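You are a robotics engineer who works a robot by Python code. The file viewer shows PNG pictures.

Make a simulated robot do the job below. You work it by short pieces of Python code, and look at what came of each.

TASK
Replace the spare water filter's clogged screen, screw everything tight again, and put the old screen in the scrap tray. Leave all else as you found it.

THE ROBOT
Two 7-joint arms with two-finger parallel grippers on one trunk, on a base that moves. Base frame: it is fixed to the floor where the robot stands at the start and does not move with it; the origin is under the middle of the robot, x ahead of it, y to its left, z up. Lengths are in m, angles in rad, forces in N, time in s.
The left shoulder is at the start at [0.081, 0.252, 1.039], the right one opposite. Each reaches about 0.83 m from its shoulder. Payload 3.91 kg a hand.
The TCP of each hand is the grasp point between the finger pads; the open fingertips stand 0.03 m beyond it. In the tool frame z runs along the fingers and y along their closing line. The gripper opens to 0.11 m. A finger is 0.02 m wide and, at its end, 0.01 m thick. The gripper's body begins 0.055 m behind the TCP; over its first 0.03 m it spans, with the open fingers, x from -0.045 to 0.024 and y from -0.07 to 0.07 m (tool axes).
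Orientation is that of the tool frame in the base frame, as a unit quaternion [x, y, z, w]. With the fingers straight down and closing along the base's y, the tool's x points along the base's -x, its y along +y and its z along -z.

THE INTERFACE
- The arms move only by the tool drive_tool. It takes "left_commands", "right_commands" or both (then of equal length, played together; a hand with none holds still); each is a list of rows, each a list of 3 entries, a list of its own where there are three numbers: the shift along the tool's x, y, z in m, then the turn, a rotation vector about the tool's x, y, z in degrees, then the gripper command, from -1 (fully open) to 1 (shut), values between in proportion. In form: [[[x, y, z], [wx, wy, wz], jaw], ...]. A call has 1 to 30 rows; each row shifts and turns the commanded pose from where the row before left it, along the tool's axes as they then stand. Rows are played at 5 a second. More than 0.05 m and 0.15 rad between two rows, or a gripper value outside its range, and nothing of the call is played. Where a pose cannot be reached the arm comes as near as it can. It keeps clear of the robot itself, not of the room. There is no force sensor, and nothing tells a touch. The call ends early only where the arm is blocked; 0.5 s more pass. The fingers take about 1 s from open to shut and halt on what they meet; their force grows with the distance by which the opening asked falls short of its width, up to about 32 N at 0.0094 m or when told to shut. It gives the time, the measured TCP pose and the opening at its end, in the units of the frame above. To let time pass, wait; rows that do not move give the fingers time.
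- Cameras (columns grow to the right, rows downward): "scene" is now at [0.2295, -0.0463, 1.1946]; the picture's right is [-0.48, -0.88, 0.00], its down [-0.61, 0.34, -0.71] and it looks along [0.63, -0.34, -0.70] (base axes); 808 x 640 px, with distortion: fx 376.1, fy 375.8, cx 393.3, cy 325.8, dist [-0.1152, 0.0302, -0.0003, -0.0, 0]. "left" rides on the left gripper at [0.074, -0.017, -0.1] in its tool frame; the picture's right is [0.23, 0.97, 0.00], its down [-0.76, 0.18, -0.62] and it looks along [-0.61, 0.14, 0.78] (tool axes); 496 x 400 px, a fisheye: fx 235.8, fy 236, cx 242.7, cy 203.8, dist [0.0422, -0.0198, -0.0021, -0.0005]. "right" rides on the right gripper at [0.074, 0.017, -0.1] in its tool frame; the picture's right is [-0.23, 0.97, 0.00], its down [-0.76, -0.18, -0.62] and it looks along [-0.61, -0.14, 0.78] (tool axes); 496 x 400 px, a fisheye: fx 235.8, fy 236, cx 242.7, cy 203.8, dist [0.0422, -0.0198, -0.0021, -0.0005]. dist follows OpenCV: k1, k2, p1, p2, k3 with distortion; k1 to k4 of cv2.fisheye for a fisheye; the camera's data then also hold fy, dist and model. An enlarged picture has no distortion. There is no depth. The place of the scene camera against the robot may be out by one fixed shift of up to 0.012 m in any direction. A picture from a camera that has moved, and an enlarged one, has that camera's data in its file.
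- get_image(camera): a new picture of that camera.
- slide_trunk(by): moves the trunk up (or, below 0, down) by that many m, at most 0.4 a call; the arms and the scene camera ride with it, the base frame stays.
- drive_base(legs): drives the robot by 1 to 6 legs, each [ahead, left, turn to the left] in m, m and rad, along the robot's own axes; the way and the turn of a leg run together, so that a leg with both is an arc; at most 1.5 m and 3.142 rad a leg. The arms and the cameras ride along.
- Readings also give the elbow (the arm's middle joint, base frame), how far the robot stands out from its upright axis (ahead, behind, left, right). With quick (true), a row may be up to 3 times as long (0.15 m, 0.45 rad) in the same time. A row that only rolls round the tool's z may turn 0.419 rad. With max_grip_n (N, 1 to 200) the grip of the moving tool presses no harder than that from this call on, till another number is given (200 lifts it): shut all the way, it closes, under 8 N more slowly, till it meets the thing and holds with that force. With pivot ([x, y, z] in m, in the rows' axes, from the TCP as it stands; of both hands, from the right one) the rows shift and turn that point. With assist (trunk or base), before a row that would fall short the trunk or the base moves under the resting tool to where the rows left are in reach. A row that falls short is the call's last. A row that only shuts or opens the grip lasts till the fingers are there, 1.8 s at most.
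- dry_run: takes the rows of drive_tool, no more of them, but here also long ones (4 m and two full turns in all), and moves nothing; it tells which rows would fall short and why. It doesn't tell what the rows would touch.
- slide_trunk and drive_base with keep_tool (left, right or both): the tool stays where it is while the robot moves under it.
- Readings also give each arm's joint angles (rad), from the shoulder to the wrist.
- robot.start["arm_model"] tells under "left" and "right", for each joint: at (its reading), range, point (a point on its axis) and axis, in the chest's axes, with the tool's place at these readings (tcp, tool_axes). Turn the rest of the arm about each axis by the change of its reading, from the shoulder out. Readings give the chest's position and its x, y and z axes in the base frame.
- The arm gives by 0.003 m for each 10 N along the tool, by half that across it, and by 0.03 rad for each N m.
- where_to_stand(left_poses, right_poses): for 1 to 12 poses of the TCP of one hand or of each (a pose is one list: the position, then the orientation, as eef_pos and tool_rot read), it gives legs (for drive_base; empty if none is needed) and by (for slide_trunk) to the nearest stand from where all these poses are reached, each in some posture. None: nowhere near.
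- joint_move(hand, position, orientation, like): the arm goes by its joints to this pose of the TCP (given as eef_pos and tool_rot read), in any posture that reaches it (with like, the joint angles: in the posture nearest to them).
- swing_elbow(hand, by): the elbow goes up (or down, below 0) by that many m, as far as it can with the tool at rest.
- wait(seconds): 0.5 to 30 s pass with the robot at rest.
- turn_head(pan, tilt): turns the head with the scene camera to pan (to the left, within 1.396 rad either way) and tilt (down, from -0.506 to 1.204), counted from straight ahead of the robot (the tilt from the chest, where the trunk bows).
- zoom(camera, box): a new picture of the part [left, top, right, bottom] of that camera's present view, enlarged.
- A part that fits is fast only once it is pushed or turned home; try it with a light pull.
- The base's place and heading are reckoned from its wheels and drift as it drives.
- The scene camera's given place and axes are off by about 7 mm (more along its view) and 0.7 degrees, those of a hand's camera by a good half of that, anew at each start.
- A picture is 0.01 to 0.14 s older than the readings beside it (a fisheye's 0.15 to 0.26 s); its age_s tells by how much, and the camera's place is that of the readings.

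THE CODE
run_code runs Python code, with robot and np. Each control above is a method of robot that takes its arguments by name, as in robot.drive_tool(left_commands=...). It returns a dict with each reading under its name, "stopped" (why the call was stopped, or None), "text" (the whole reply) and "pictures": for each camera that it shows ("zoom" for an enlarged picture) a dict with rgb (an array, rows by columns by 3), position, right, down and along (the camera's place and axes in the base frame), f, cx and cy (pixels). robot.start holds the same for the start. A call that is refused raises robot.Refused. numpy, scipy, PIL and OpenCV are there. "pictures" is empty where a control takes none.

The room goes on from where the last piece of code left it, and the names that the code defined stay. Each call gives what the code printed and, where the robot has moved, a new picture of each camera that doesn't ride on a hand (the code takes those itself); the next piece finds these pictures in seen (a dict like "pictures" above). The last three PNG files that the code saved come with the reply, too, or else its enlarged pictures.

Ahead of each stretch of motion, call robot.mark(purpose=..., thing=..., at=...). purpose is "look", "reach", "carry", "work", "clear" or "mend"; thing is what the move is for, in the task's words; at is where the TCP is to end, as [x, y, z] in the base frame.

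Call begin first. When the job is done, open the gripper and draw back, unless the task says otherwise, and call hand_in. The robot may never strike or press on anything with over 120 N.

Request:
begin()

```text
The code runs in /workdir/runs/start0.
time: 0.0
left_eef_pos: [0.4332, -0.0076, 0.9832]
left_tool_rot: [-0.001, 1.0, 0.0, 0.001]
left_width: 0.11
left_joint angles: [2.152, 0.15, -1.159, 1.749, 1.642, -1.976, 1.614]
left_elbow: [0.4152, 0.2739, 1.0479]
right_eef_pos: [0.4052, -0.4323, 0.9652]
right_tool_rot: [0.0, 1.0, 0.0, 0.0]
right_width: 0.11
right_joint angles: [0.452, 1.909, 0.288, 2.032, 1.934, -1.545, 0.527]
right_elbow: [0.1258, -0.5626, 1.1548]
trunk travel left (down, up): [-0.3, 0.214]
robot x, y, heading: [-0.0032, 0.0018, 0.001]
stands out: [0.492, 0.316, 0.337, 0.64]
chest position: [0.0633, 0.0004, 1.0503]
chest axes: [[0.8328, 0.0, -0.5536], [0.0, 1.0, 0.0], [0.5536, 0.0, 0.8328]]
head pan, tilt: [-0.503, 0.775]
at 0 s; pictures: scene
```

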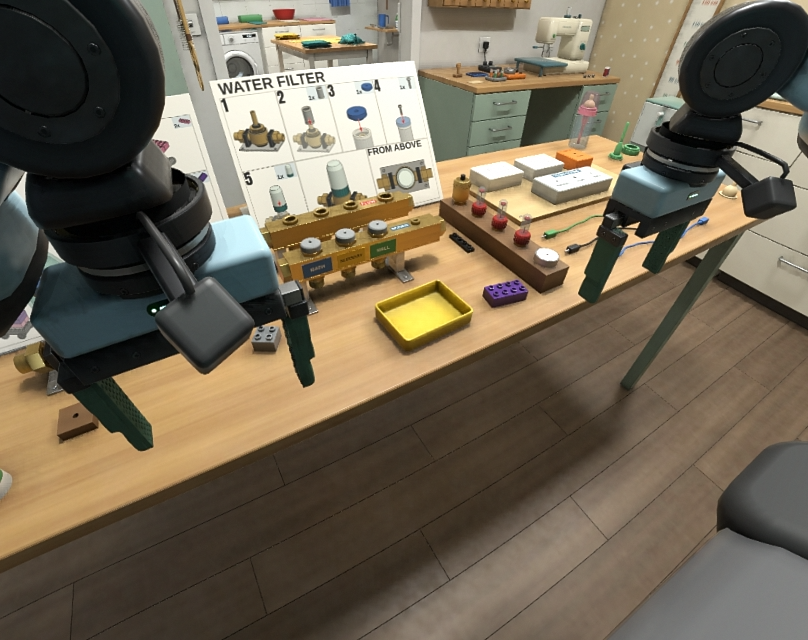

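```python
from PIL import Image
import cv2, json
print({k:v for k,v in robot.start.items() if k not in ('pictures',)}.keys())
def save(p, name):
    Image.fromarray(p['rgb']).save(name)
z = robot.zoom(camera='scene', box=[205,55,445,245])
print(z['text'])
save(z['pictures']['zoom'],'z.png')
l = robot.get_image(camera='left'); save(l['pictures']['left'],'l.png')
r = robot.get_image(camera='right'); save(r['pictures']['right'],'r.png')
print({k:v for k,v in l['pictures']['left'].items() if k!='rgb'})
print(robot.start['arm_model'])
```

```text
dict_keys(['stopped', 'text', 'time', 'left_eef_pos', 'left_tool_rot', 'left_width', 'left_joint angles', 'left_elbow', 'right_eef_pos', 'right_tool_rot', 'right_width', 'right_joint angles', 'right_elbow', 'trunk travel left (down, up)', 'robot x, y, heading', 'stands out', 'chest position', 'chest axes', 'head pan, tilt', 'arm_model'])
3.01 times; it has an f, cx and cy of its own
{'position': array([ 0.3585, -0.0243,  1.0826]), 'right': array([-2.290e-01,  9.735e-01, -7.000e-04]), 'down': array([0.7627, 0.1798, 0.6213]), 'along': array([ 0.6049,  0.1417, -0.7835]), 'f': 235.8, 'cx': 242.7, 'cy': 203.8, 'fy': 236.0, 'dist': array([ 0.0422, -0.0198, -0.0021, -0.0005]), 'model': 'fisheye', 'age_s': 0.192}
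{'left': {'at': [2.15251, 0.15045, -1.15977, 1.7483, 1.64253, -1.97501, 1.61373], 'range': [[-1.15192, 2.96706], [-0.40143, 2.56563], [-2.56563, 2.56563], [0.03491, 2.51327], [-2.86234, 2.86234], [-2.00713, 2.00713], [-3.00197, 3.00197]], 'point': [[0.02, 0.182, 0.0], [0.02, 0.252, 0.0], [0.1025, 0.267, 0.0542], [0.2918, 0.2747, 0.1931], [0.2911, 0.184, 0.2415], [0.2391, -0.0079, 0.3056], [0.2695, -0.0079, 0.2598]], 'axis': [[0.0, -1.0, 0.0], [-0.5495, 0.0, 0.8355], [-0.8261, -0.1498, -0.5433], [0.5537, -0.3951, -0.733], [0.249, 0.9186, -0.307], [-0.8322, 0.0408, -0.5529], [-0.5534, 0.0003, 0.8329]], 'slides': [False, False, False, False, False, False, False], 'tcp': [0.3443, -0.0079, 0.1474], 'tool_axes': [[-0.8329, -0.002, -0.5534], [-0.0015, 1.0, -0.0014], [0.5534, -0.0003, -0.8329]]}, 'right': {'at': [0.45169, 1.91009, 0.28711, 2.03174, 1.934, -1.54479, 0.52779], 'range': [[-1.15192, 2.96706], [-0.40143, 2.56563], [-2.56563, 2.56563], [0.03491, 2.51327], [-2.86234, 2.86234], [-2.00713, 2.00713], [-3.00197, 3.00197]], 'point': [[0.02, -0.182, 0.0], [0.02, -0.252, 0.0], [0.0055, -0.3461, 0.0299], [-0.006, -0.563, 0.1194], [0.0722, -0.5375, 0.1812], [0.2253, -0.4323, 0.2766], [0.2558, -0.4323, 0.2309]], 'axis': [[0.0, -1.0, 0.0], [-0.8997, 0.0, -0.4365], [-0.1453, -0.943, 0.2994], [-0.6496, 0.3192, 0.6901], [0.733, 0.5039, 0.4569], [0.4195, -0.8637, 0.2795], [0.5543, -0.0001, -0.8323]], 'slides': [False, False, False, False, False, False, False], 'tcp': [0.3306, -0.4323, 0.1185], 'tool_axes': [[-0.8323, -0.0005, -0.5543], [-0.0004, 1.0, -0.0004], [0.5543, -0.0001, -0.8323]]}}
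at 0 s; pictures: z.png, l.png, r.png
```

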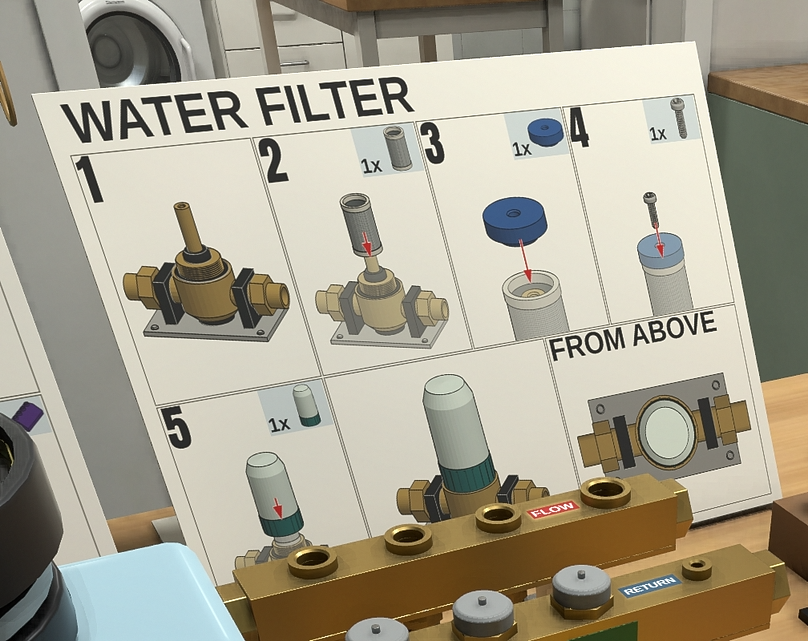

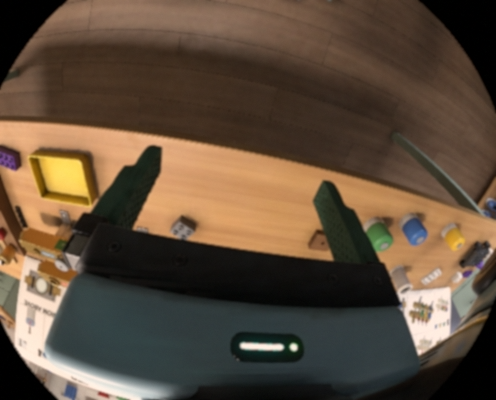

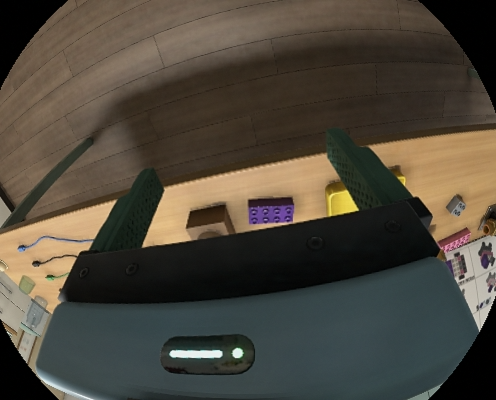

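```python
robot.mark(purpose='look', thing='spare water filter', at=[0.4332,-0.0076,0.9832])
r = robot.turn_head(pan=0.45, tilt=0.7)
print(r['text'])
```

```text
time: 1.6
left_eef_pos: [0.4332, -0.0076, 0.9832]
left_tool_rot: [-0.001, 1.0, 0.0, 0.001]
left_width: 0.11
left_joint angles: [2.152, 0.15, -1.159, 1.749, 1.642, -1.976, 1.614]
left_elbow: [0.4152, 0.2739, 1.0479]
right_eef_pos: [0.4052, -0.4323, 0.9652]
right_tool_rot: [0.0, 1.0, 0.0, 0.0]
right_width: 0.11
right_joint angles: [0.452, 1.909, 0.288, 2.032, 1.934, -1.545, 0.527]
right_elbow: [0.1258, -0.5626, 1.1548]
trunk travel left (down, up): [-0.3, 0.214]
robot x, y, heading: [-0.0032, 0.0018, 0.001]
stands out: [0.492, 0.316, 0.337, 0.64]
chest position: [0.0633, 0.0004, 1.0503]
chest axes: [[0.8328, 0.0, -0.5536], [0.0, 1.0, 0.0], [0.5536, 0.0, 0.8328]]
head pan, tilt: [0.45, 0.7]
at 2 s; pictures: scene
```

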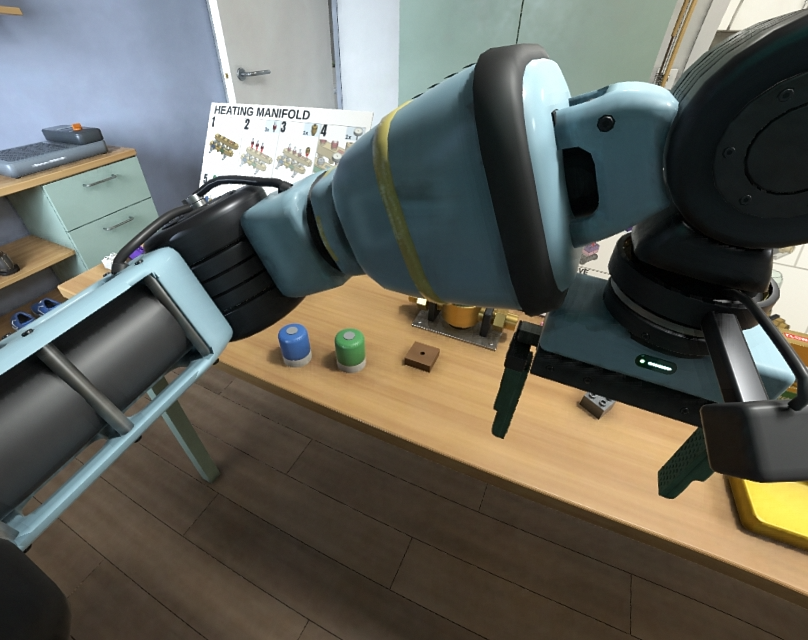

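```python
from scipy.spatial.transform import Rotation as Rot
np.set_printoptions(precision=4, suppress=True)
def ray(p, u, v):
    K = np.array([[p['f'],0,p['cx']],[0,p.get('fy',p['f']),p['cy']],[0,0,1.]])
    pt = np.array([[[u,v]]],float)
    d = p.get('dist')
    if d is None: xy = np.array([(u-p['cx'])/p['f'], (v-p['cy'])/p.get('fy',p['f'])])
    elif p.get('model')=='fisheye':
        xd = np.array([(u-p['cx'])/p['f'], (v-p['cy'])/p['fy']]); td=np.linalg.norm(xd); t=td
        for _ in range(20):
            f = t*(1+d[0]*t**2+d[1]*t**4+d[2]*t**6+d[3]*t**8)-td
            t -= f/(1+3*d[0]*t**2+5*d[1]*t**4+7*d[2]*t**6+9*d[3]*t**8)
        e = xd/max(td,1e-9)
        w = np.sin(t)*(e[0]*np.array(p['right'])+e[1]*np.array(p['down']))+np.cos(t)*np.array(p['along'])
        return np.array(p['position']), w/np.linalg.norm(w)
    else: xy = cv2.undistortPointsIter(pt,K,np.array(d,float),None,None,(cv2.TERM_CRITERIA_COUNT|cv2.TERM_CRITERIA_EPS,50,1e-9))[0,0]
    w = xy[0]*np.array(p['right'])+xy[1]*np.array(p['down'])+np.array(p['along'])
    return np.array(p['position']), w/np.linalg.norm(w)
def proj(p, X):
    X=np.array(X,float)-np.array(p['position'])
    c=np.array([X@p['right'],X@p['down'],X@p['along']])
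    d=p.get('dist'); fy=p.get('fy',p['f'])
    if d is None: return np.array([p['cx']+p['f']*c[0]/c[2], p['cy']+fy*c[1]/c[2]])
    if p.get('model')=='fisheye':
        rr=np.hypot(c[0],c[1]); t=np.arctan2(rr,c[2]); td=t*(1+d[0]*t**2+d[1]*t**4+d[2]*t**6+d[3]*t**8)
        return np.array([p['cx']+p['f']*td*c[0]/rr, p['cy']+fy*td*c[1]/rr])
    x,y=c[0]/c[2],c[1]/c[2]; r2=x*x+y*y; k=1+d[0]*r2+d[1]*r2**2+d[4]*r2**3
    return np.array([p['cx']+p['f']*(x*k+2*d[2]*x*y+d[3]*(r2+2*x*x)), p['cy']+fy*(y*k+d[2]*(r2+2*y*y)+2*d[3]*x*y)])
def onz(p,u,v,z):
    o,d=ray(p,u,v); return o+d*(z-o[2])/d[2]
def tri(*obs):
    A=np.zeros((3,3)); b=np.zeros(3); R=[]
    for p,u,v in obs:
        o,d=ray(p,u,v); M=np.eye(3)-np.outer(d,d); A+=M; b+=M@o; R.append((o,M))
    X=np.linalg.solve(A,b)
    return X, np.array([np.linalg.norm(M@(X-o)) for o,M in R])
S0=robot.start['pictures']['scene']; S1=seen['scene']; L0=l['pictures']['left']; R0=robot.get_image(camera='right')['pictures']['right']
print({k:v for k,v in S1.items() if k!='rgb'})
print('brown hole',tri((S0,75,414),(S1,422,352),(L0,319,240)))
print('grey',tri((S0,266,333),(S1,598,400),(L0,184,226),(R0,456,205)))
print('green',tri((S1,350,335),(L0,384,241)))
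print('purple',tri((S0,505,289),(L0,7,158),(R0,271,213)))
for nm,b in (('z1',[380,270,560,400]),):
    z=robot.zoom(camera='scene',box=b); save(z['pictures']['zoom'],nm+'.png')
z=robot.zoom(camera='left',box=[300,160,496,360]); save(z['pictures']['zoom'],'z2.png')
```

```text
{'position': array([0.2356, 0.0437, 1.2021]), 'right': array([ 0.4351, -0.9004,  0.    ]), 'down': array([-0.5794, -0.28  , -0.7654]), 'along': array([ 0.6892,  0.3331, -0.6435]), 'f': 376.1, 'cx': 393.3, 'cy': 325.8, 'fy': 375.8, 'dist': array([-0.1152,  0.0302, -0.0003, -0.    ,  0.    ]), 'model': 'radial', 'age_s': 0.087}
brown hole (array([0.6253, 0.1851, 0.8057]), array([0.0088, 0.0023, 0.0066]))
grey (array([ 0.634 , -0.0645,  0.8126]), array([0.0087, 0.0056, 0.0071, 0.0073]))
green (array([0.5707, 0.2754, 0.8429]), array([0.0028, 0.0028]))
purple (array([ 0.5625, -0.4292,  0.8075]), array([0.0087, 0.0071, 0.0038]))
at 2 s; pictures: z1.png, z2.png
```

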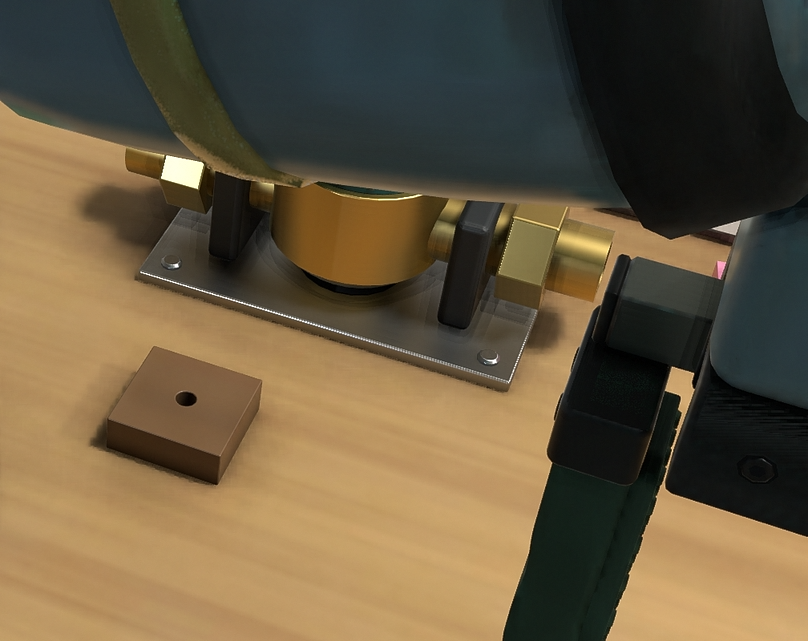

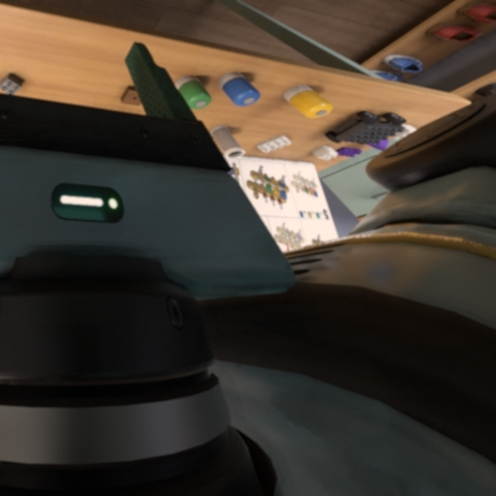

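```python
ST = dict(r_ for r_ in robot.start.items())
last = r if 'left_eef_pos' in r else robot.start
AM = robot.start['arm_model']
def chest(st=None):
    st = st or last
    return np.array(st['chest position']), np.array(st['chest axes']).T
def fk(hand, q, st=None, pts=False):
    m=AM[hand]; R=np.eye(3); t=np.zeros(3); P=[]; Ax=[]
    for i in range(7):
        a=np.array(m['axis'][i]); a=a/np.linalg.norm(a); p=np.array(m['point'][i])
        P.append(R@p+t); Ax.append(R@a)
        Ri=Rot.from_rotvec(a*(q[i]-m['at'][i])).as_matrix()
        t=R@(p-Ri@p)+t; R=R@Ri
    c,C=chest(st)
    X=C@(R@np.array(m['tcp'])+t)+c; Rt=C@R@np.array(m['tool_axes']).T
    if pts: return X,Rt,[C@p+c for p in P],[C@a for a in Ax]
    return X,Rt
print(fk('left',last['left_joint angles'],pts=True))
print(fk('right',last['right_joint angles'],pts=True))
def pose(hand, st=None):
    st=st or last
    return np.array(st[hand+'_eef_pos']), Rot.from_quat(st[hand+'_tool_rot'])
def mkrows(p0,R0,wps,step=0.045,ang=0.14):
    # wps: list of (pos, Rot, jaw[, n])
    rows=[]; p=np.array(p0,float); R=R0
    for w in wps:
        p1=np.array(w[0],float); R1=w[1]; jaw=w[2]
        rv=(R.inv()*R1).as_rotvec()
        n=max(1,int(np.ceil(np.linalg.norm(p1-p)/step-1e-9)),int(np.ceil(np.linalg.norm(rv)/ang-1e-9)))
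        if len(w)>3: n=max(n,w[3])
        ps,Rs=p.copy(),R
        for k in range(1,n+1):
            pk=ps+(p1-ps)*k/n; Rk=Rs*Rot.from_rotvec(rv*k/n)
            rows.append([[float(x) for x in R.inv().apply(pk-p)],[float(x) for x in np.degrees((R.inv()*Rk).as_rotvec())],float(jaw)])
            p,R=pk,Rk
    return rows
DOWN=Rot.from_quat([0,1,0,0])
def Rz(deg): return Rot.from_euler('z',deg,degrees=True)
p0,R0_=pose('left')
rows=mkrows(p0,R0_,[([0.40,0.44,1.0],DOWN,-1)])
d=robot.dry_run(left_commands=rows); print(d)
```

```text
(array([ 0.4314, -0.0075,  0.9825]), array([[-1.    , -0.0014,  0.0002],
       [-0.0014,  1.    , -0.0001],
       [-0.0002, -0.0001, -1.    ]]), [array([0.08  , 0.1824, 1.0392]), array([0.08  , 0.2524, 1.0392]), array([0.1787, 0.2674, 1.0386]), array([0.4132, 0.275 , 1.0494]), array([0.4393, 0.1843, 1.0902]), array([ 0.4313, -0.0076,  1.1725]), array([ 0.4313, -0.0076,  1.1175])], [array([ 0., -1.,  0.]), array([0.0054, 0.    , 1.    ]), array([-0.9888, -0.1494,  0.0054]), array([ 0.0548, -0.3958, -0.9167]), array([ 0.0384,  0.9182, -0.3942]), array([-0.9991,  0.0417, -0.0001]), array([-0.0002,  0.0001,  1.    ])])
(array([ 0.4043, -0.4317,  0.9661]), array([[-1.    , -0.0017,  0.0017],
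       [-0.0017,  1.    ,  0.0009],
       [-0.0017,  0.0009, -1.    ]]), [array([ 0.08  , -0.1816,  1.0392]), array([ 0.08  , -0.2516,  1.0392]), array([ 0.0844, -0.3457,  1.0721]), array([ 0.1243, -0.5627,  1.1528]), array([ 0.2236, -0.5372,  1.1611]), array([ 0.4039, -0.4319,  1.1561]), array([ 0.4041, -0.4319,  1.1011])], [array([ 0., -1.,  0.]), array([-0.991 ,  0.    ,  0.1343]), array([ 0.0445, -0.9434,  0.3288]), array([-0.1601,  0.3181,  0.9345]), array([ 0.8632,  0.5043, -0.0238]), array([ 0.5044, -0.8635,  0.0001]), array([ 0.0017,  0.0009, -1.    ])])
{'stopped': None, 'text': 'every row is in reach', 'every row is in reach': '', 'pictures': {}}
at 2 s; pictures: scene
```

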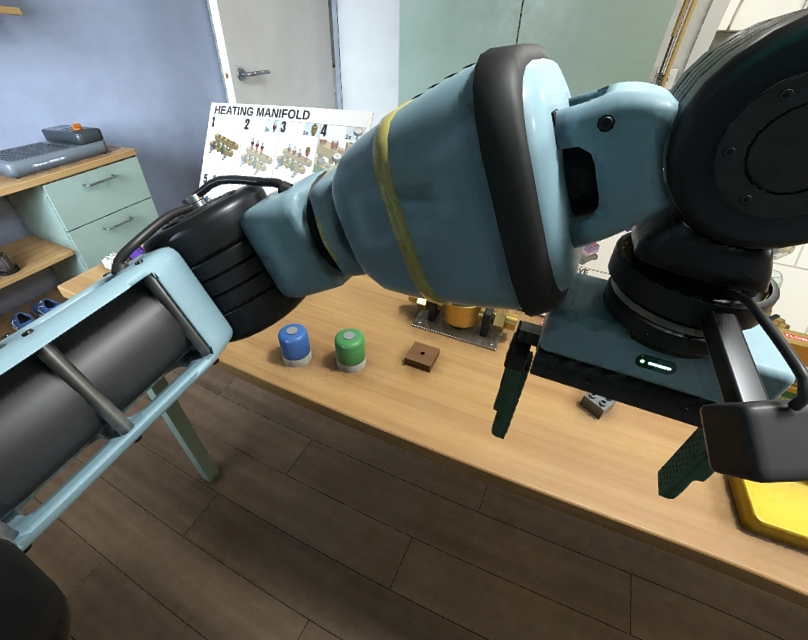

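```python
robot.mark(purpose='look', thing='spare water filter', at=[0.40,0.44,1.0])
last=robot.drive_tool(left_commands=rows); print(last['text']); print(last['pictures'].keys())
```

```text
time: 4.1
left_eef_pos: [0.401, 0.4395, 0.9969]
left_tool_rot: [-0.001, 1.0, -0.003, 0.0]
left_width: 0.11
left_joint angles: [2.281, 1.424, -1.229, 1.988, 1.792, -1.983, 0.616]
left_elbow: [0.1544, 0.578, 1.0585]
right_eef_pos: [0.4052, -0.4323, 0.9652]
right_tool_rot: [0.0, 1.0, 0.0, 0.0]
right_width: 0.11
right_joint angles: [0.45, 1.908, 0.291, 2.032, 1.934, -1.548, 0.529]
right_elbow: [0.1245, -0.5618, 1.1535]
left joints allow a turn about the tool's z of: [3.491, -2.269]
trunk travel left (down, up): [-0.3, 0.214]
robot x, y, heading: [-0.0032, 0.0018, 0.001]
stands out: [0.455, 0.316, 0.645, 0.64]
chest position: [0.0633, 0.0004, 1.0502]
chest axes: [[0.8327, -0.0001, -0.5537], [0.0001, 1.0, 0.0], [0.5537, 0.0, 0.8327]]
head pan, tilt: [0.45, 0.7]
dict_keys([])
at 4 s; pictures: scene
```

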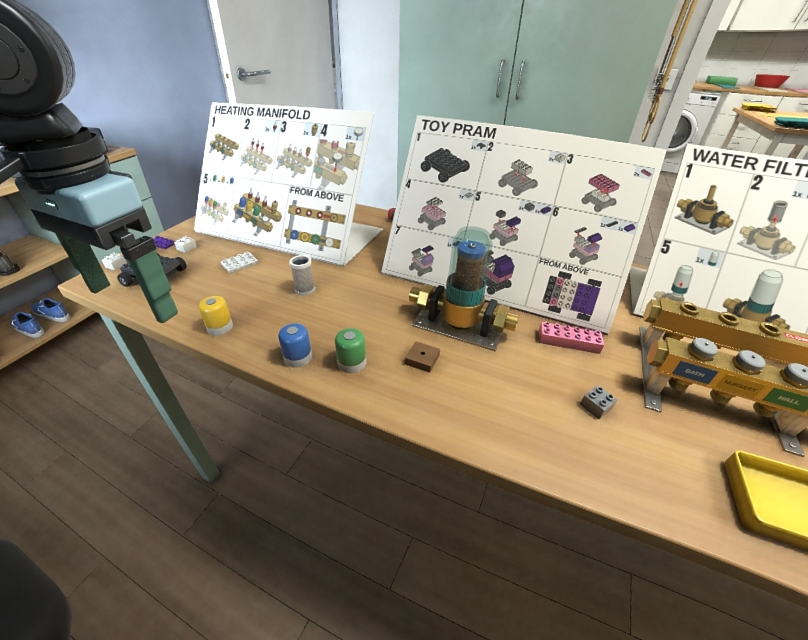

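```python
S2=seen['scene']
Z={}
def zoom(cam,box,name):
    z=robot.zoom(camera=cam,box=[int(round(b)) for b in box])['pictures']['zoom']; save(z,name+'.png'); Z[name]=z; return z
zoom('scene',[390,220,550,355],'filter2')
zoom('scene',[240,230,375,340],'screen2')
zoom('scene',[360,290,495,400],'block2')
```

```text
at 4 s; pictures: filter2.png, screen2.png, block2.png
```

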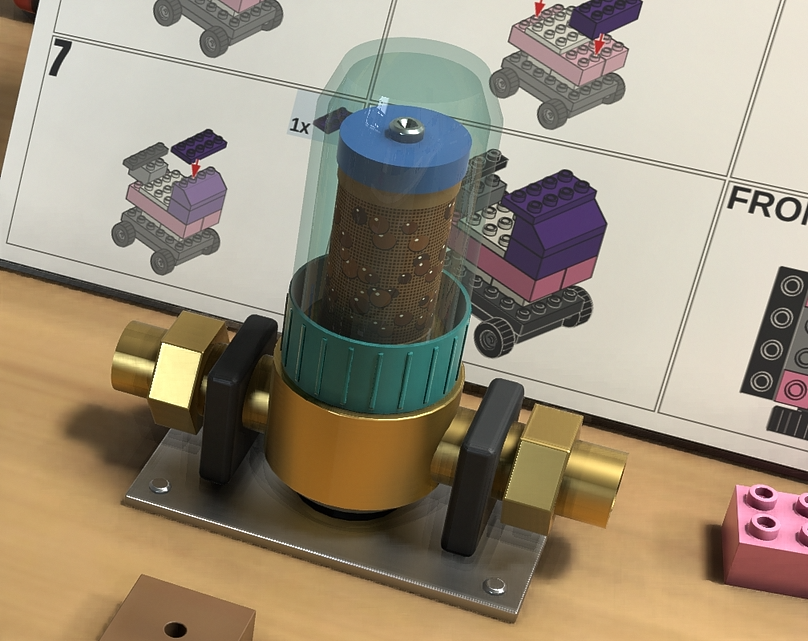

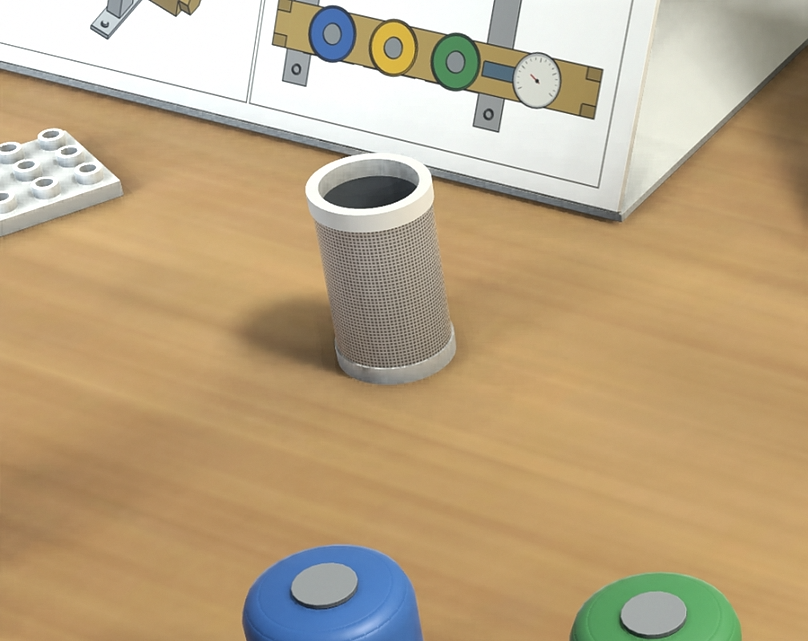

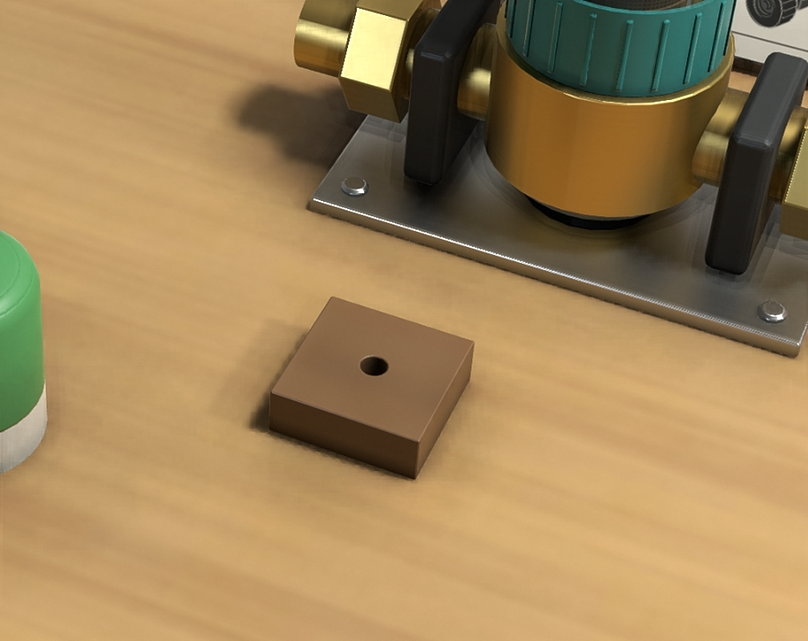

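```python
def crop(p,box,name,s=4):
    im=Image.fromarray(p['rgb']).crop(box); im=im.resize((im.width*s,im.height*s),Image.LANCZOS); im.save(name+'.png')
crop(S0,(420,80,770,300),'c0',3)
L1=robot.get_image(camera='left')['pictures']['left']; crop(L1,(0,0,496,400),'L1',2)
zoom('scene',[50,170,420,340],'leftend')
```

```text
at 4 s; pictures: c0.png, L1.png, leftend.png
```

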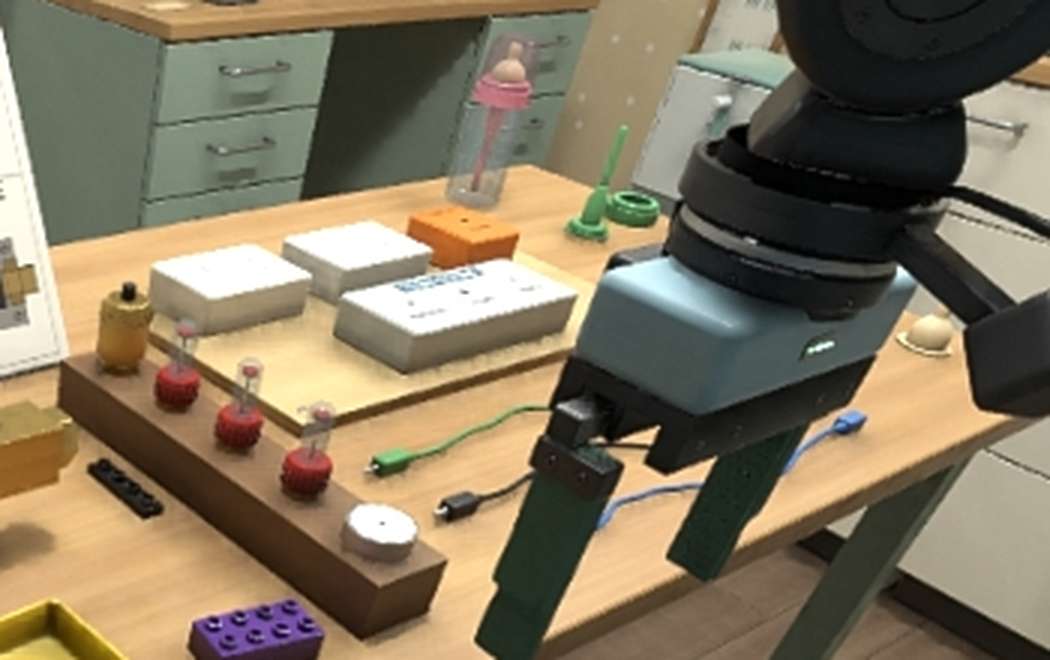

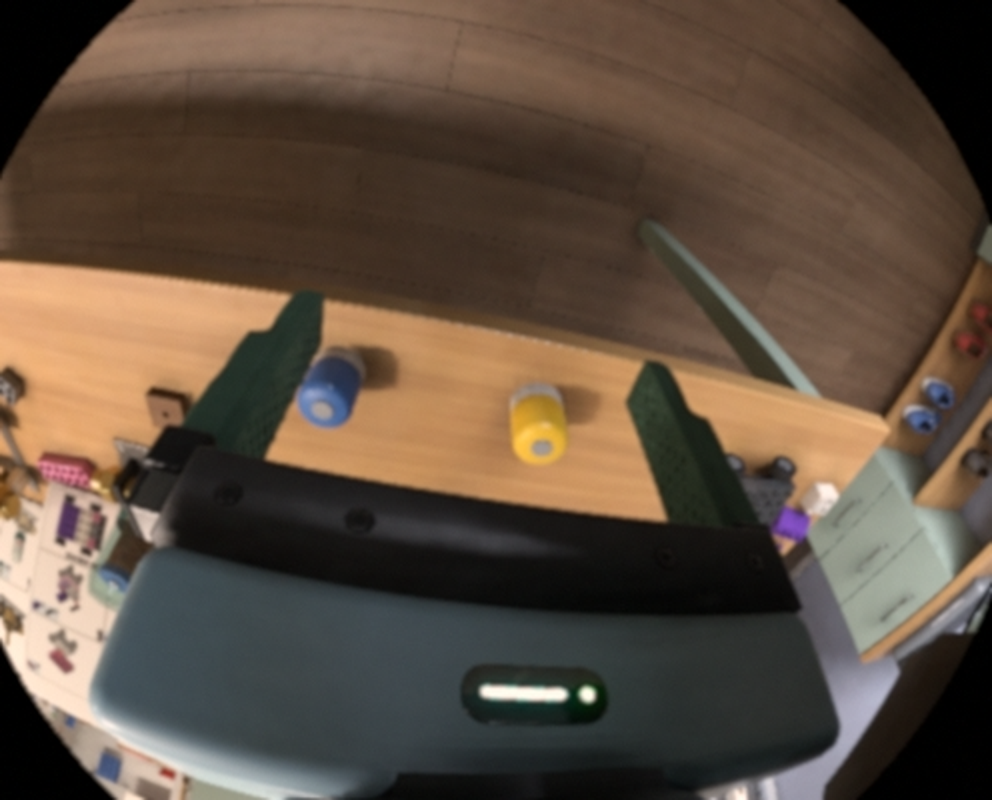

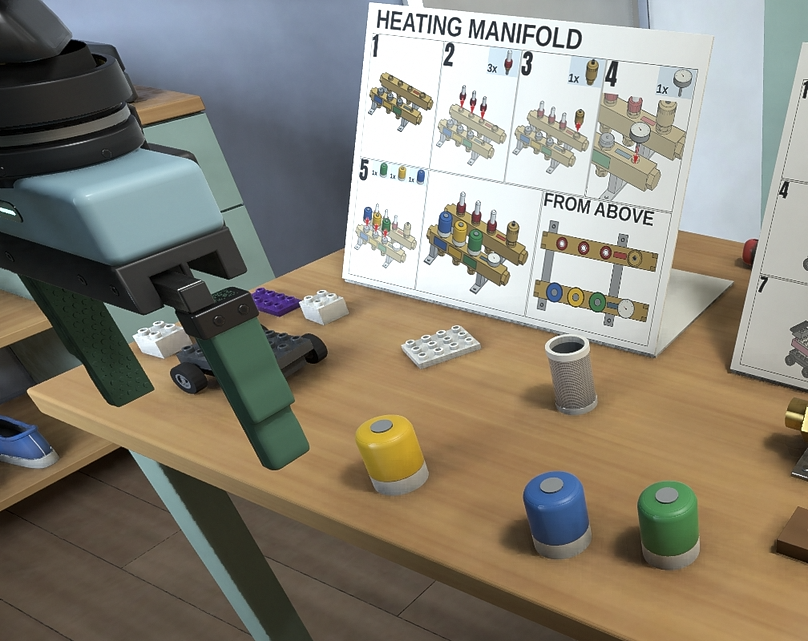

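```python
zoom('scene',[330,170,450,270],'red')
zoom('scene',[560,220,808,460],'mid')
zoom('scene',[430,225,510,290],'screwtop')
```

```text
at 4 s; pictures: red.png, mid.png, screwtop.png
```

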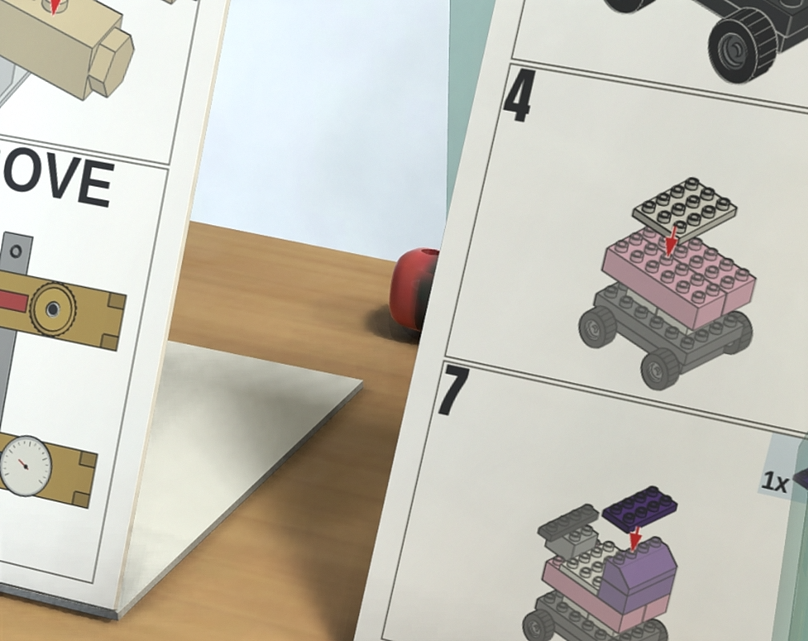

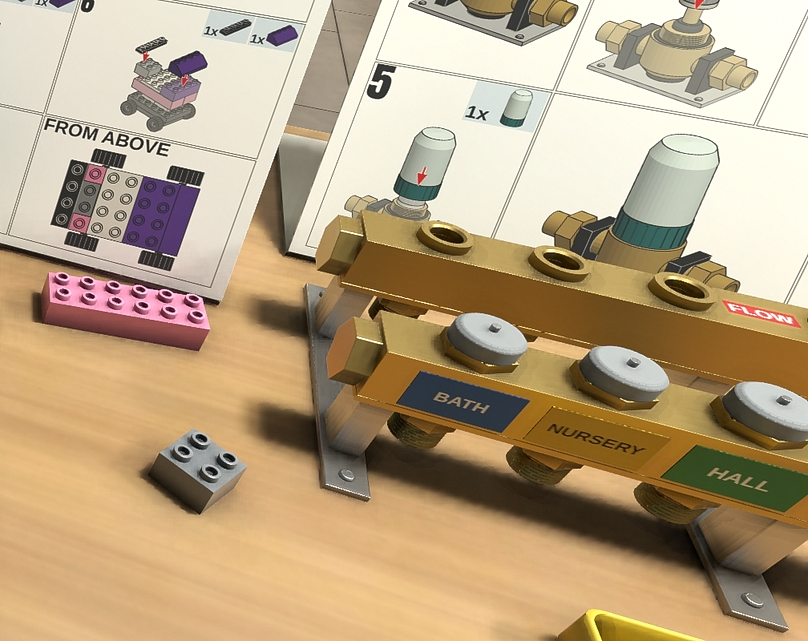

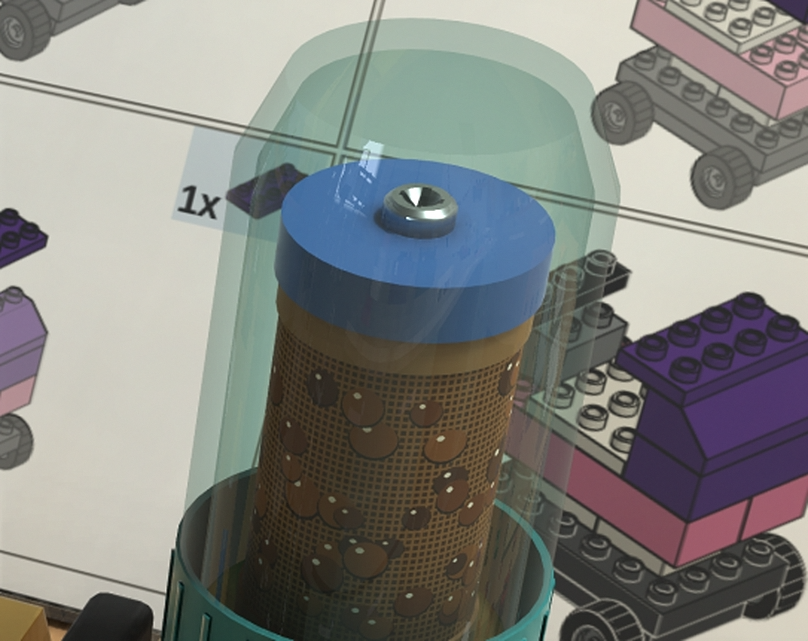

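```python
zt=0.79
def P(p,u,v,z=None): return onz(p,u,v,zt if z is None else z)
print('red bottom',P(Z['red'],410,335),'red top',P(Z['red'],428,250,zt+0.028))
print('back edge',P(Z['red'],192,222),P(Z['red'],395,262))
print('pram sheet bottom L,R',P(S2,382,274),P(S2,611,333))
print('manifold sheet bottom L,R, foot back',P(S2,195,233),P(S2,346,265),P(S2,383,228))
print('front edge',P(S2,58,287),P(S2,400,427),P(S2,800,585))
print('filter plate',P(Z['filter2'],122,503),P(Z['filter2'],516,621))
print('screen base front',P(Z['screen2'],398,383),P(Z['screen2'],335,355),P(Z['screen2'],457,345))
print('block',P(Z['block2'],270,430),P(Z['block2'],416,478),P(Z['block2'],472,375))
print('tray',[P(S0,*uv,zt+0.02) for uv in [(375,307),(437,280),(473,311),(405,343)]])
L1c=L1
print('blue top',tri((S2,291,330),(L1,161,205),(L0,418,236)))
print('yellow top',tri((S2,209,302),(L1,271,224),(L0,457,244)))
print('hole',tri((S2,422,352),(L1,83.5,207),(L0,319,240)))
print('WF sheet corner TL', tri((S0,209,81),(S2,688,145)))
for uv in [(418,115),(665,148),(210,102),(375,111)]:
    o,d=ray(S2,*uv); print(uv,[o+d*(x-o[0])/d[0] for x in (0.85,0.9,0.95)])
```

```text
red bottom [1.0506 0.4446 0.79  ] red top [1.0715 0.4465 0.818 ]
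back edge [1.1145 0.5854 0.79  ] [1.1144 0.4832 0.79  ]
pram sheet bottom L,R [0.8147 0.3493 0.79  ] [ 0.8229 -0.0901  0.79  ]
manifold sheet bottom L,R, foot back [0.7876 0.8714 0.79  ] [0.8135 0.4345 0.79  ] [1.0068 0.4451 0.79  ]
front edge [0.4803 0.9593 0.79  ] [0.4966 0.1603 0.79  ] [ 0.4915 -0.2817  0.79  ]
filter plate [0.6902 0.2295 0.79  ] [0.6914 0.0834 0.79  ]
screen base front [0.6854 0.4475 0.79  ] [0.6895 0.4764 0.79  ] [0.7124 0.4427 0.79  ]
block [0.6025 0.2017 0.79  ] [0.6033 0.1608 0.79  ] [0.6451 0.161  0.79  ]
tray [array([ 0.6236, -0.2306,  0.81  ]), array([ 0.6346, -0.3524,  0.81  ]), array([ 0.5433, -0.3579,  0.81  ]), array([ 0.5357, -0.2332,  0.81  ])]
blue top (array([0.5475, 0.3562, 0.8427]), array([0.0052, 0.0052, 0.0055]))
yellow top (array([0.547 , 0.5206, 0.8423]), array([0.0099, 0.0054, 0.007 ]))
hole (array([0.6302, 0.1838, 0.8001]), array([0.0017, 0.0038, 0.003 ]))
WF sheet corner TL (array([ 0.961 , -0.1114,  1.0785]), array([0.0047, 0.0047]))
(418, 115) [array([0.85  , 0.2968, 1.0864]), array([0.9   , 0.3174, 1.077 ]), array([0.95  , 0.338 , 1.0676])]
(665, 148) [array([ 0.85  , -0.0619,  1.0856]), array([ 0.9   , -0.0705,  1.0761]), array([ 0.95  , -0.0791,  1.0666])]
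(210, 102) [array([0.85  , 0.7682, 1.0859]), array([0.9   , 0.8272, 1.0765]), array([0.95  , 0.8861, 1.067 ])]
(375, 111) [array([0.85  , 0.3749, 1.0868]), array([0.9   , 0.4018, 1.0774]), array([0.95  , 0.4288, 1.068 ])]
at 4 s; pictures: none, as the robot has not moved
```

```python
def pl(p,R): return [float(x) for x in p]+[float(x) for x in R.as_quat()]
for yaw in (90,-90):
    for hand in ('left','right'):
        try:
            print(yaw,hand,robot.where_to_stand(**{hand+'_poses':[pl([1.06,0.40,0.815],Rz(yaw)*DOWN)]})['text'])
        except Exception as e: print(e)
for tilt in (20,40):
    R=Rot.from_euler('y',-tilt,degrees=True)*Rz(90)*DOWN
    print(tilt,R.apply([0,0,1]),robot.where_to_stand(left_poses=[pl([1.06,0.40,0.815],R)])['text'])
print('filter',robot.where_to_stand(left_poses=[pl([0.73,0.157,z],DOWN) for z in (0.82,0.93,1.15)])['text'])
print('filter',robot.where_to_stand(right_poses=[pl([0.73,0.157,z],DOWN) for z in (0.82,0.93,1.15)])['text'])
zoom('scene',[0,0,404,320],'ul'); zoom('scene',[404,0,808,320],'ur')
crop(S0,(200,0,808,140),'c1',2)
```

```text
90 left legs: [[0.375, 0.225, 0.0], [0.0, 0.0, -0.524]]
by: 0.1
90 right legs: [[0.3, 0.375, 0.0], [0.0, 0.0, 1.047]]
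by: 0.0
-90 left legs: [[0.375, 0.225, 0.0], [0.0, 0.0, -0.524]]
by: 0.1
-90 right legs: [[0.3, 0.375, 0.0], [0.0, 0.0, 1.047]]
by: 0.0
20 [ 0.342   0.     -0.9397] legs: [[0.375, 0.0, 0.0], [0.0, 0.0, -0.262]]
by: 0.0
40 [ 0.6428  0.     -0.766 ] legs: [[0.375, 0.0, 0.0]]
by: 0.0
filter legs: [[0.225, -0.075, 0.0]]
by: 0.0
filter legs: [[0.3, 0.225, 0.0]]
by: 0.0
at 4 s; pictures: scene, ul.png, ur.png, c1.png
```

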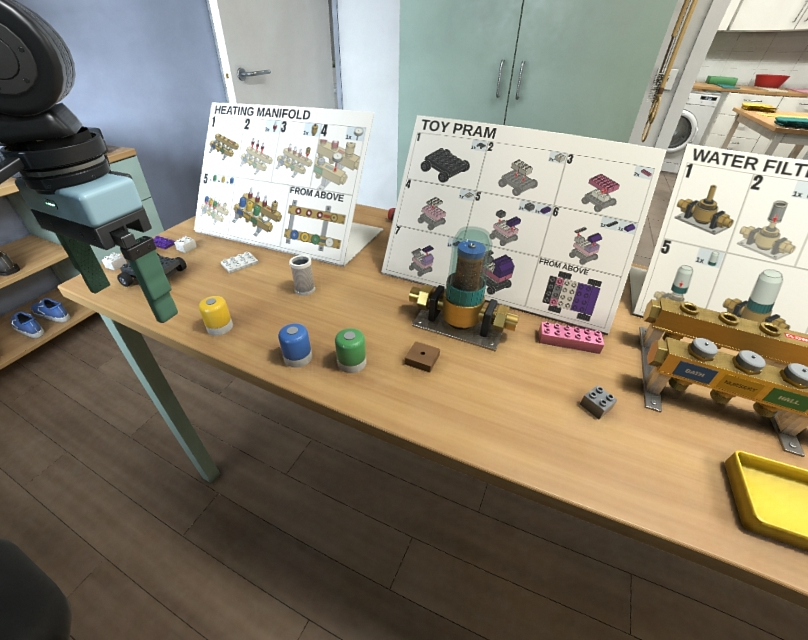

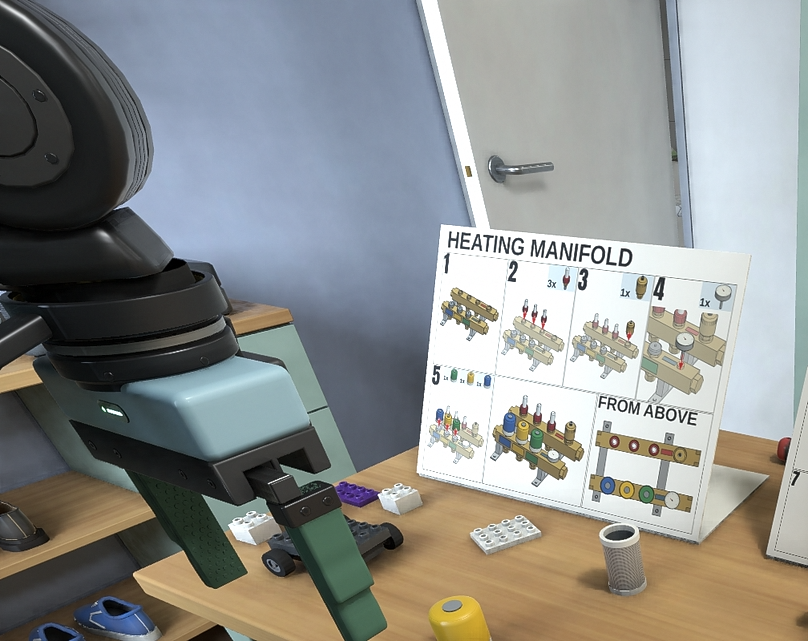

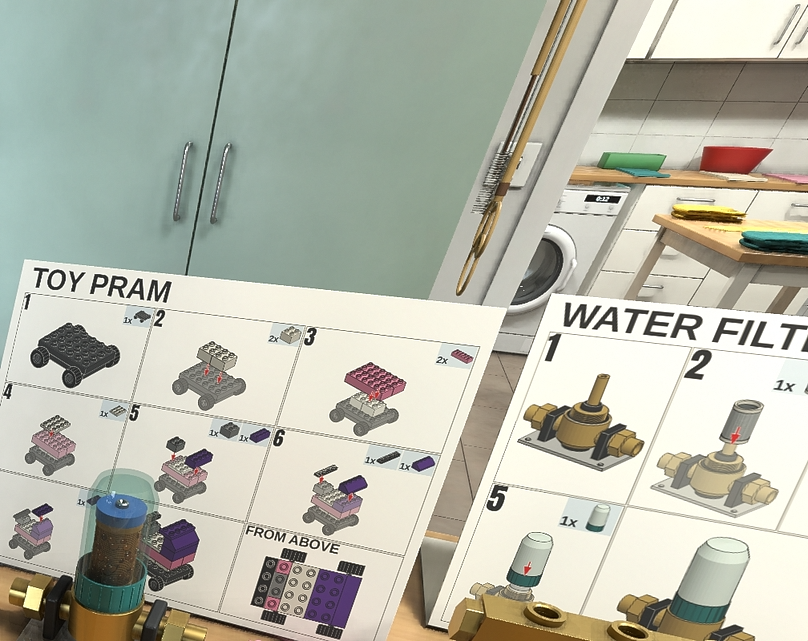

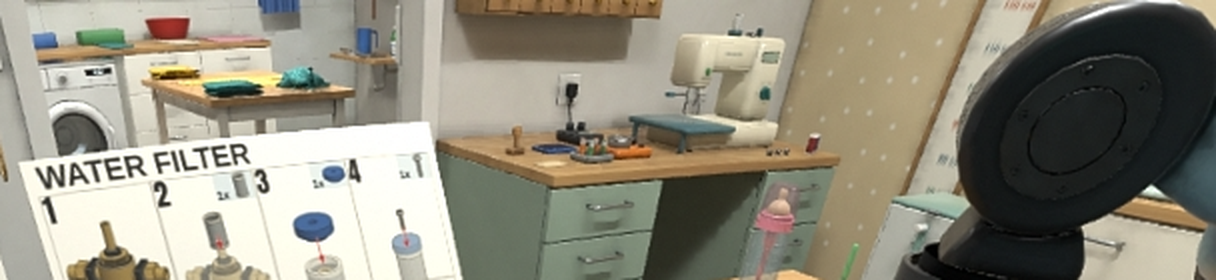

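```python
zoom('left',[330,60,496,360],'Lroom')
zoom('scene',[0,100,240,360],'Sroom')
R1=robot.get_image(camera='right')['pictures']['right']
zoom('right',[0,0,200,330],'Rroom')
print('leg foot',onz(S2,210,481,0),onz(L1,322,110,0))
print('right leg foot',onz(S0,628,388,0),onz(R0,92,139,0))
```

```text
leg foot [0.5018 0.8719 0.    ] [0.5283 0.8569 0.    ]
right leg foot [ 0.526 -1.292  0.   ] [ 0.5391 -1.3005  0.    ]
at 4 s; pictures: Lroom.png, Sroom.png, Rroom.png
```

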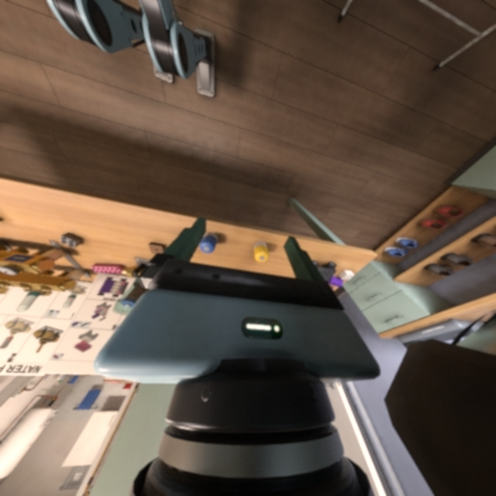

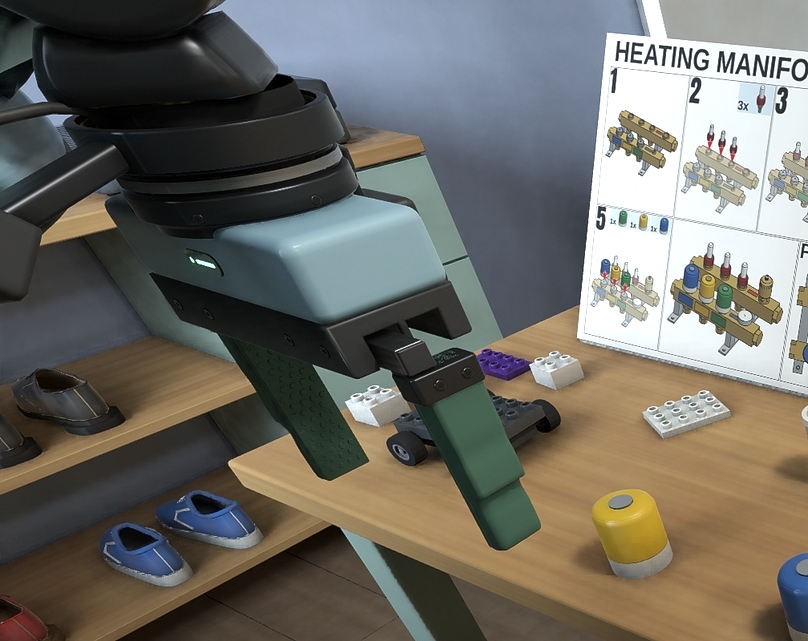

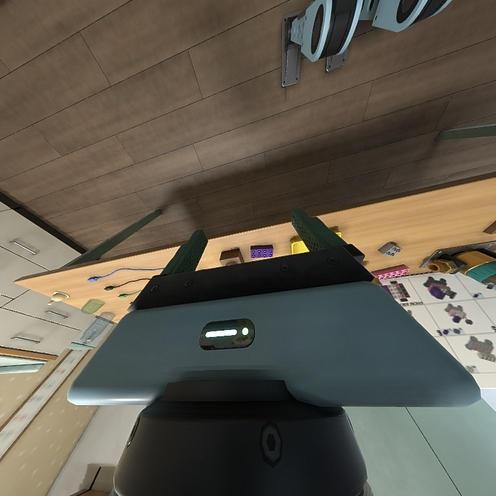

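```python
for k in ('Lroom','Rroom','Sroom'): print(k,{a:b for a,b in Z[k].items() if a!='rgb'})
print('shoe',tri((S2,26,323),(L1,461,210)))
print('shoe2',tri((S2,50,309),(L1,468,196)))
Lr=Z['Lroom']; Rr=Z['Rroom']
print('shelf front',onz(Lr,452,183,0),onz(Lr,375,251,0),onz(Lr,496,140,0))
print('rack',onz(Lr,437,67,0),onz(Lr,340,20,0))
print('right cupboards',onz(S0,693,280,0),onz(S0,806,335,0), onz(Rr,85,252,0),onz(Rr,2,194,0))
print('table right corner',tri((Rr,14,281),(Rr,14,281.1)) if 0 else onz(Rr,14,281,0.79), onz(S0,595,135,0.79))
print('desk top corner',[ray(S2,134,149)[0]+ray(S2,134,149)[1]*t for t in (1.5,1.8,2.1)])
print('drawer handle',tri((S2,100,181),(L1,452,302)),tri((S2,118,223),(L1,436,277)))
crop(Lr,(300,100,496,400),'c2',3)
```

```text
Lroom {'position': array([0.3266, 0.4232, 1.0986]), 'right': array([-0.2273,  0.9738, -0.0046]), 'down': array([0.762 , 0.1808, 0.6219]), 'along': array([ 0.6064,  0.1378, -0.7832]), 'f': 115.7, 'cx': 247.8, 'cy': 247.8, 'age_s': 0.172}
Rroom {'position': array([ 0.3317, -0.416 ,  1.066 ]), 'right': array([0.2278, 0.9737, 0.0006]), 'down': array([ 0.7608, -0.1784,  0.624 ]), 'along': array([ 0.6078, -0.1417, -0.7814]), 'f': 115.7, 'cx': 247.8, 'cy': 247.8, 'age_s': 0.192}
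Sroom {'position': array([0.2356, 0.0438, 1.2019]), 'right': array([ 0.4352, -0.9003,  0.    ]), 'down': array([-0.5794, -0.2801, -0.7654]), 'along': array([ 0.6891,  0.3331, -0.6435]), 'f': 826.8, 'cx': 1032.8, 'cy': 557.2, 'age_s': 0.066}
shoe (array([0.3654, 0.6675, 0.9303]), array([0.0383, 0.0383]))
shoe2 (array([0.4751, 1.1649, 0.6681]), array([0.018, 0.018]))
shelf front [0.113  2.1152 0.    ] [0.8646 2.152  0.    ] [-0.1466  2.0708  0.    ]
rack [-0.2693  1.3256  0.    ] [-0.2606  0.7279  0.    ]
right cupboards [ 0.8089 -2.2893  0.    ] [ 0.2607 -2.3855  0.    ] [ 0.7736 -2.5467  0.    ] [ 0.1032 -2.5298  0.    ]
table right corner [ 0.499 -1.404  0.79 ] [ 1.1081 -1.3661  0.79  ]
desk top corner [array([0.9705, 1.3201, 0.9175]), array([1.1175, 1.5754, 0.8606]), array([1.2645, 1.8306, 0.8037])]
drawer handle (array([1.2244, 2.1728, 0.6276]), array([0.0055, 0.0055])) (array([0.931 , 1.5569, 0.6291]), array([0.0072, 0.0072]))
at 4 s; pictures: c2.png
```

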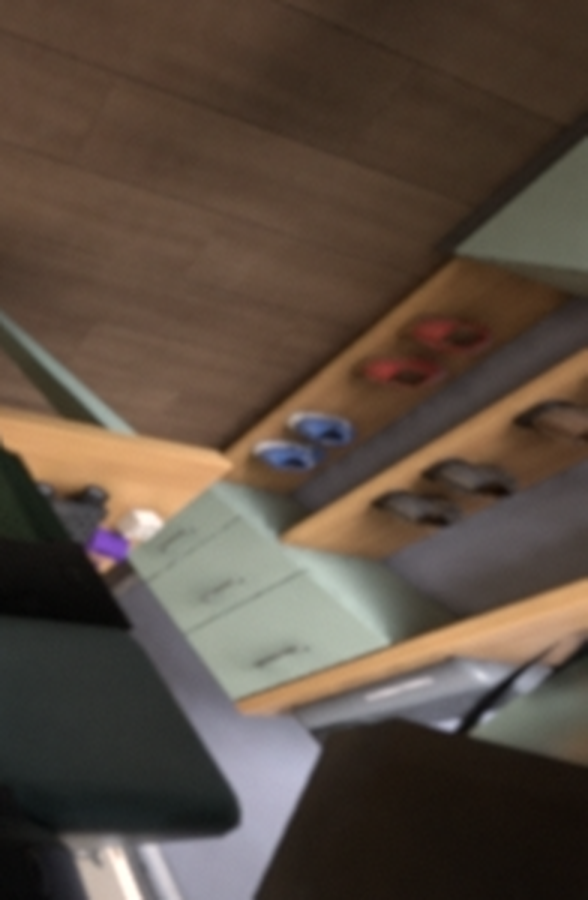

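```python
robot.mark(purpose='look', thing='way round the bench to the screwdriver', at=[0.40,0.44,1.0])
last=robot.turn_head(pan=1.39, tilt=0.55)
```

```text
at 6 s; pictures: scene
```

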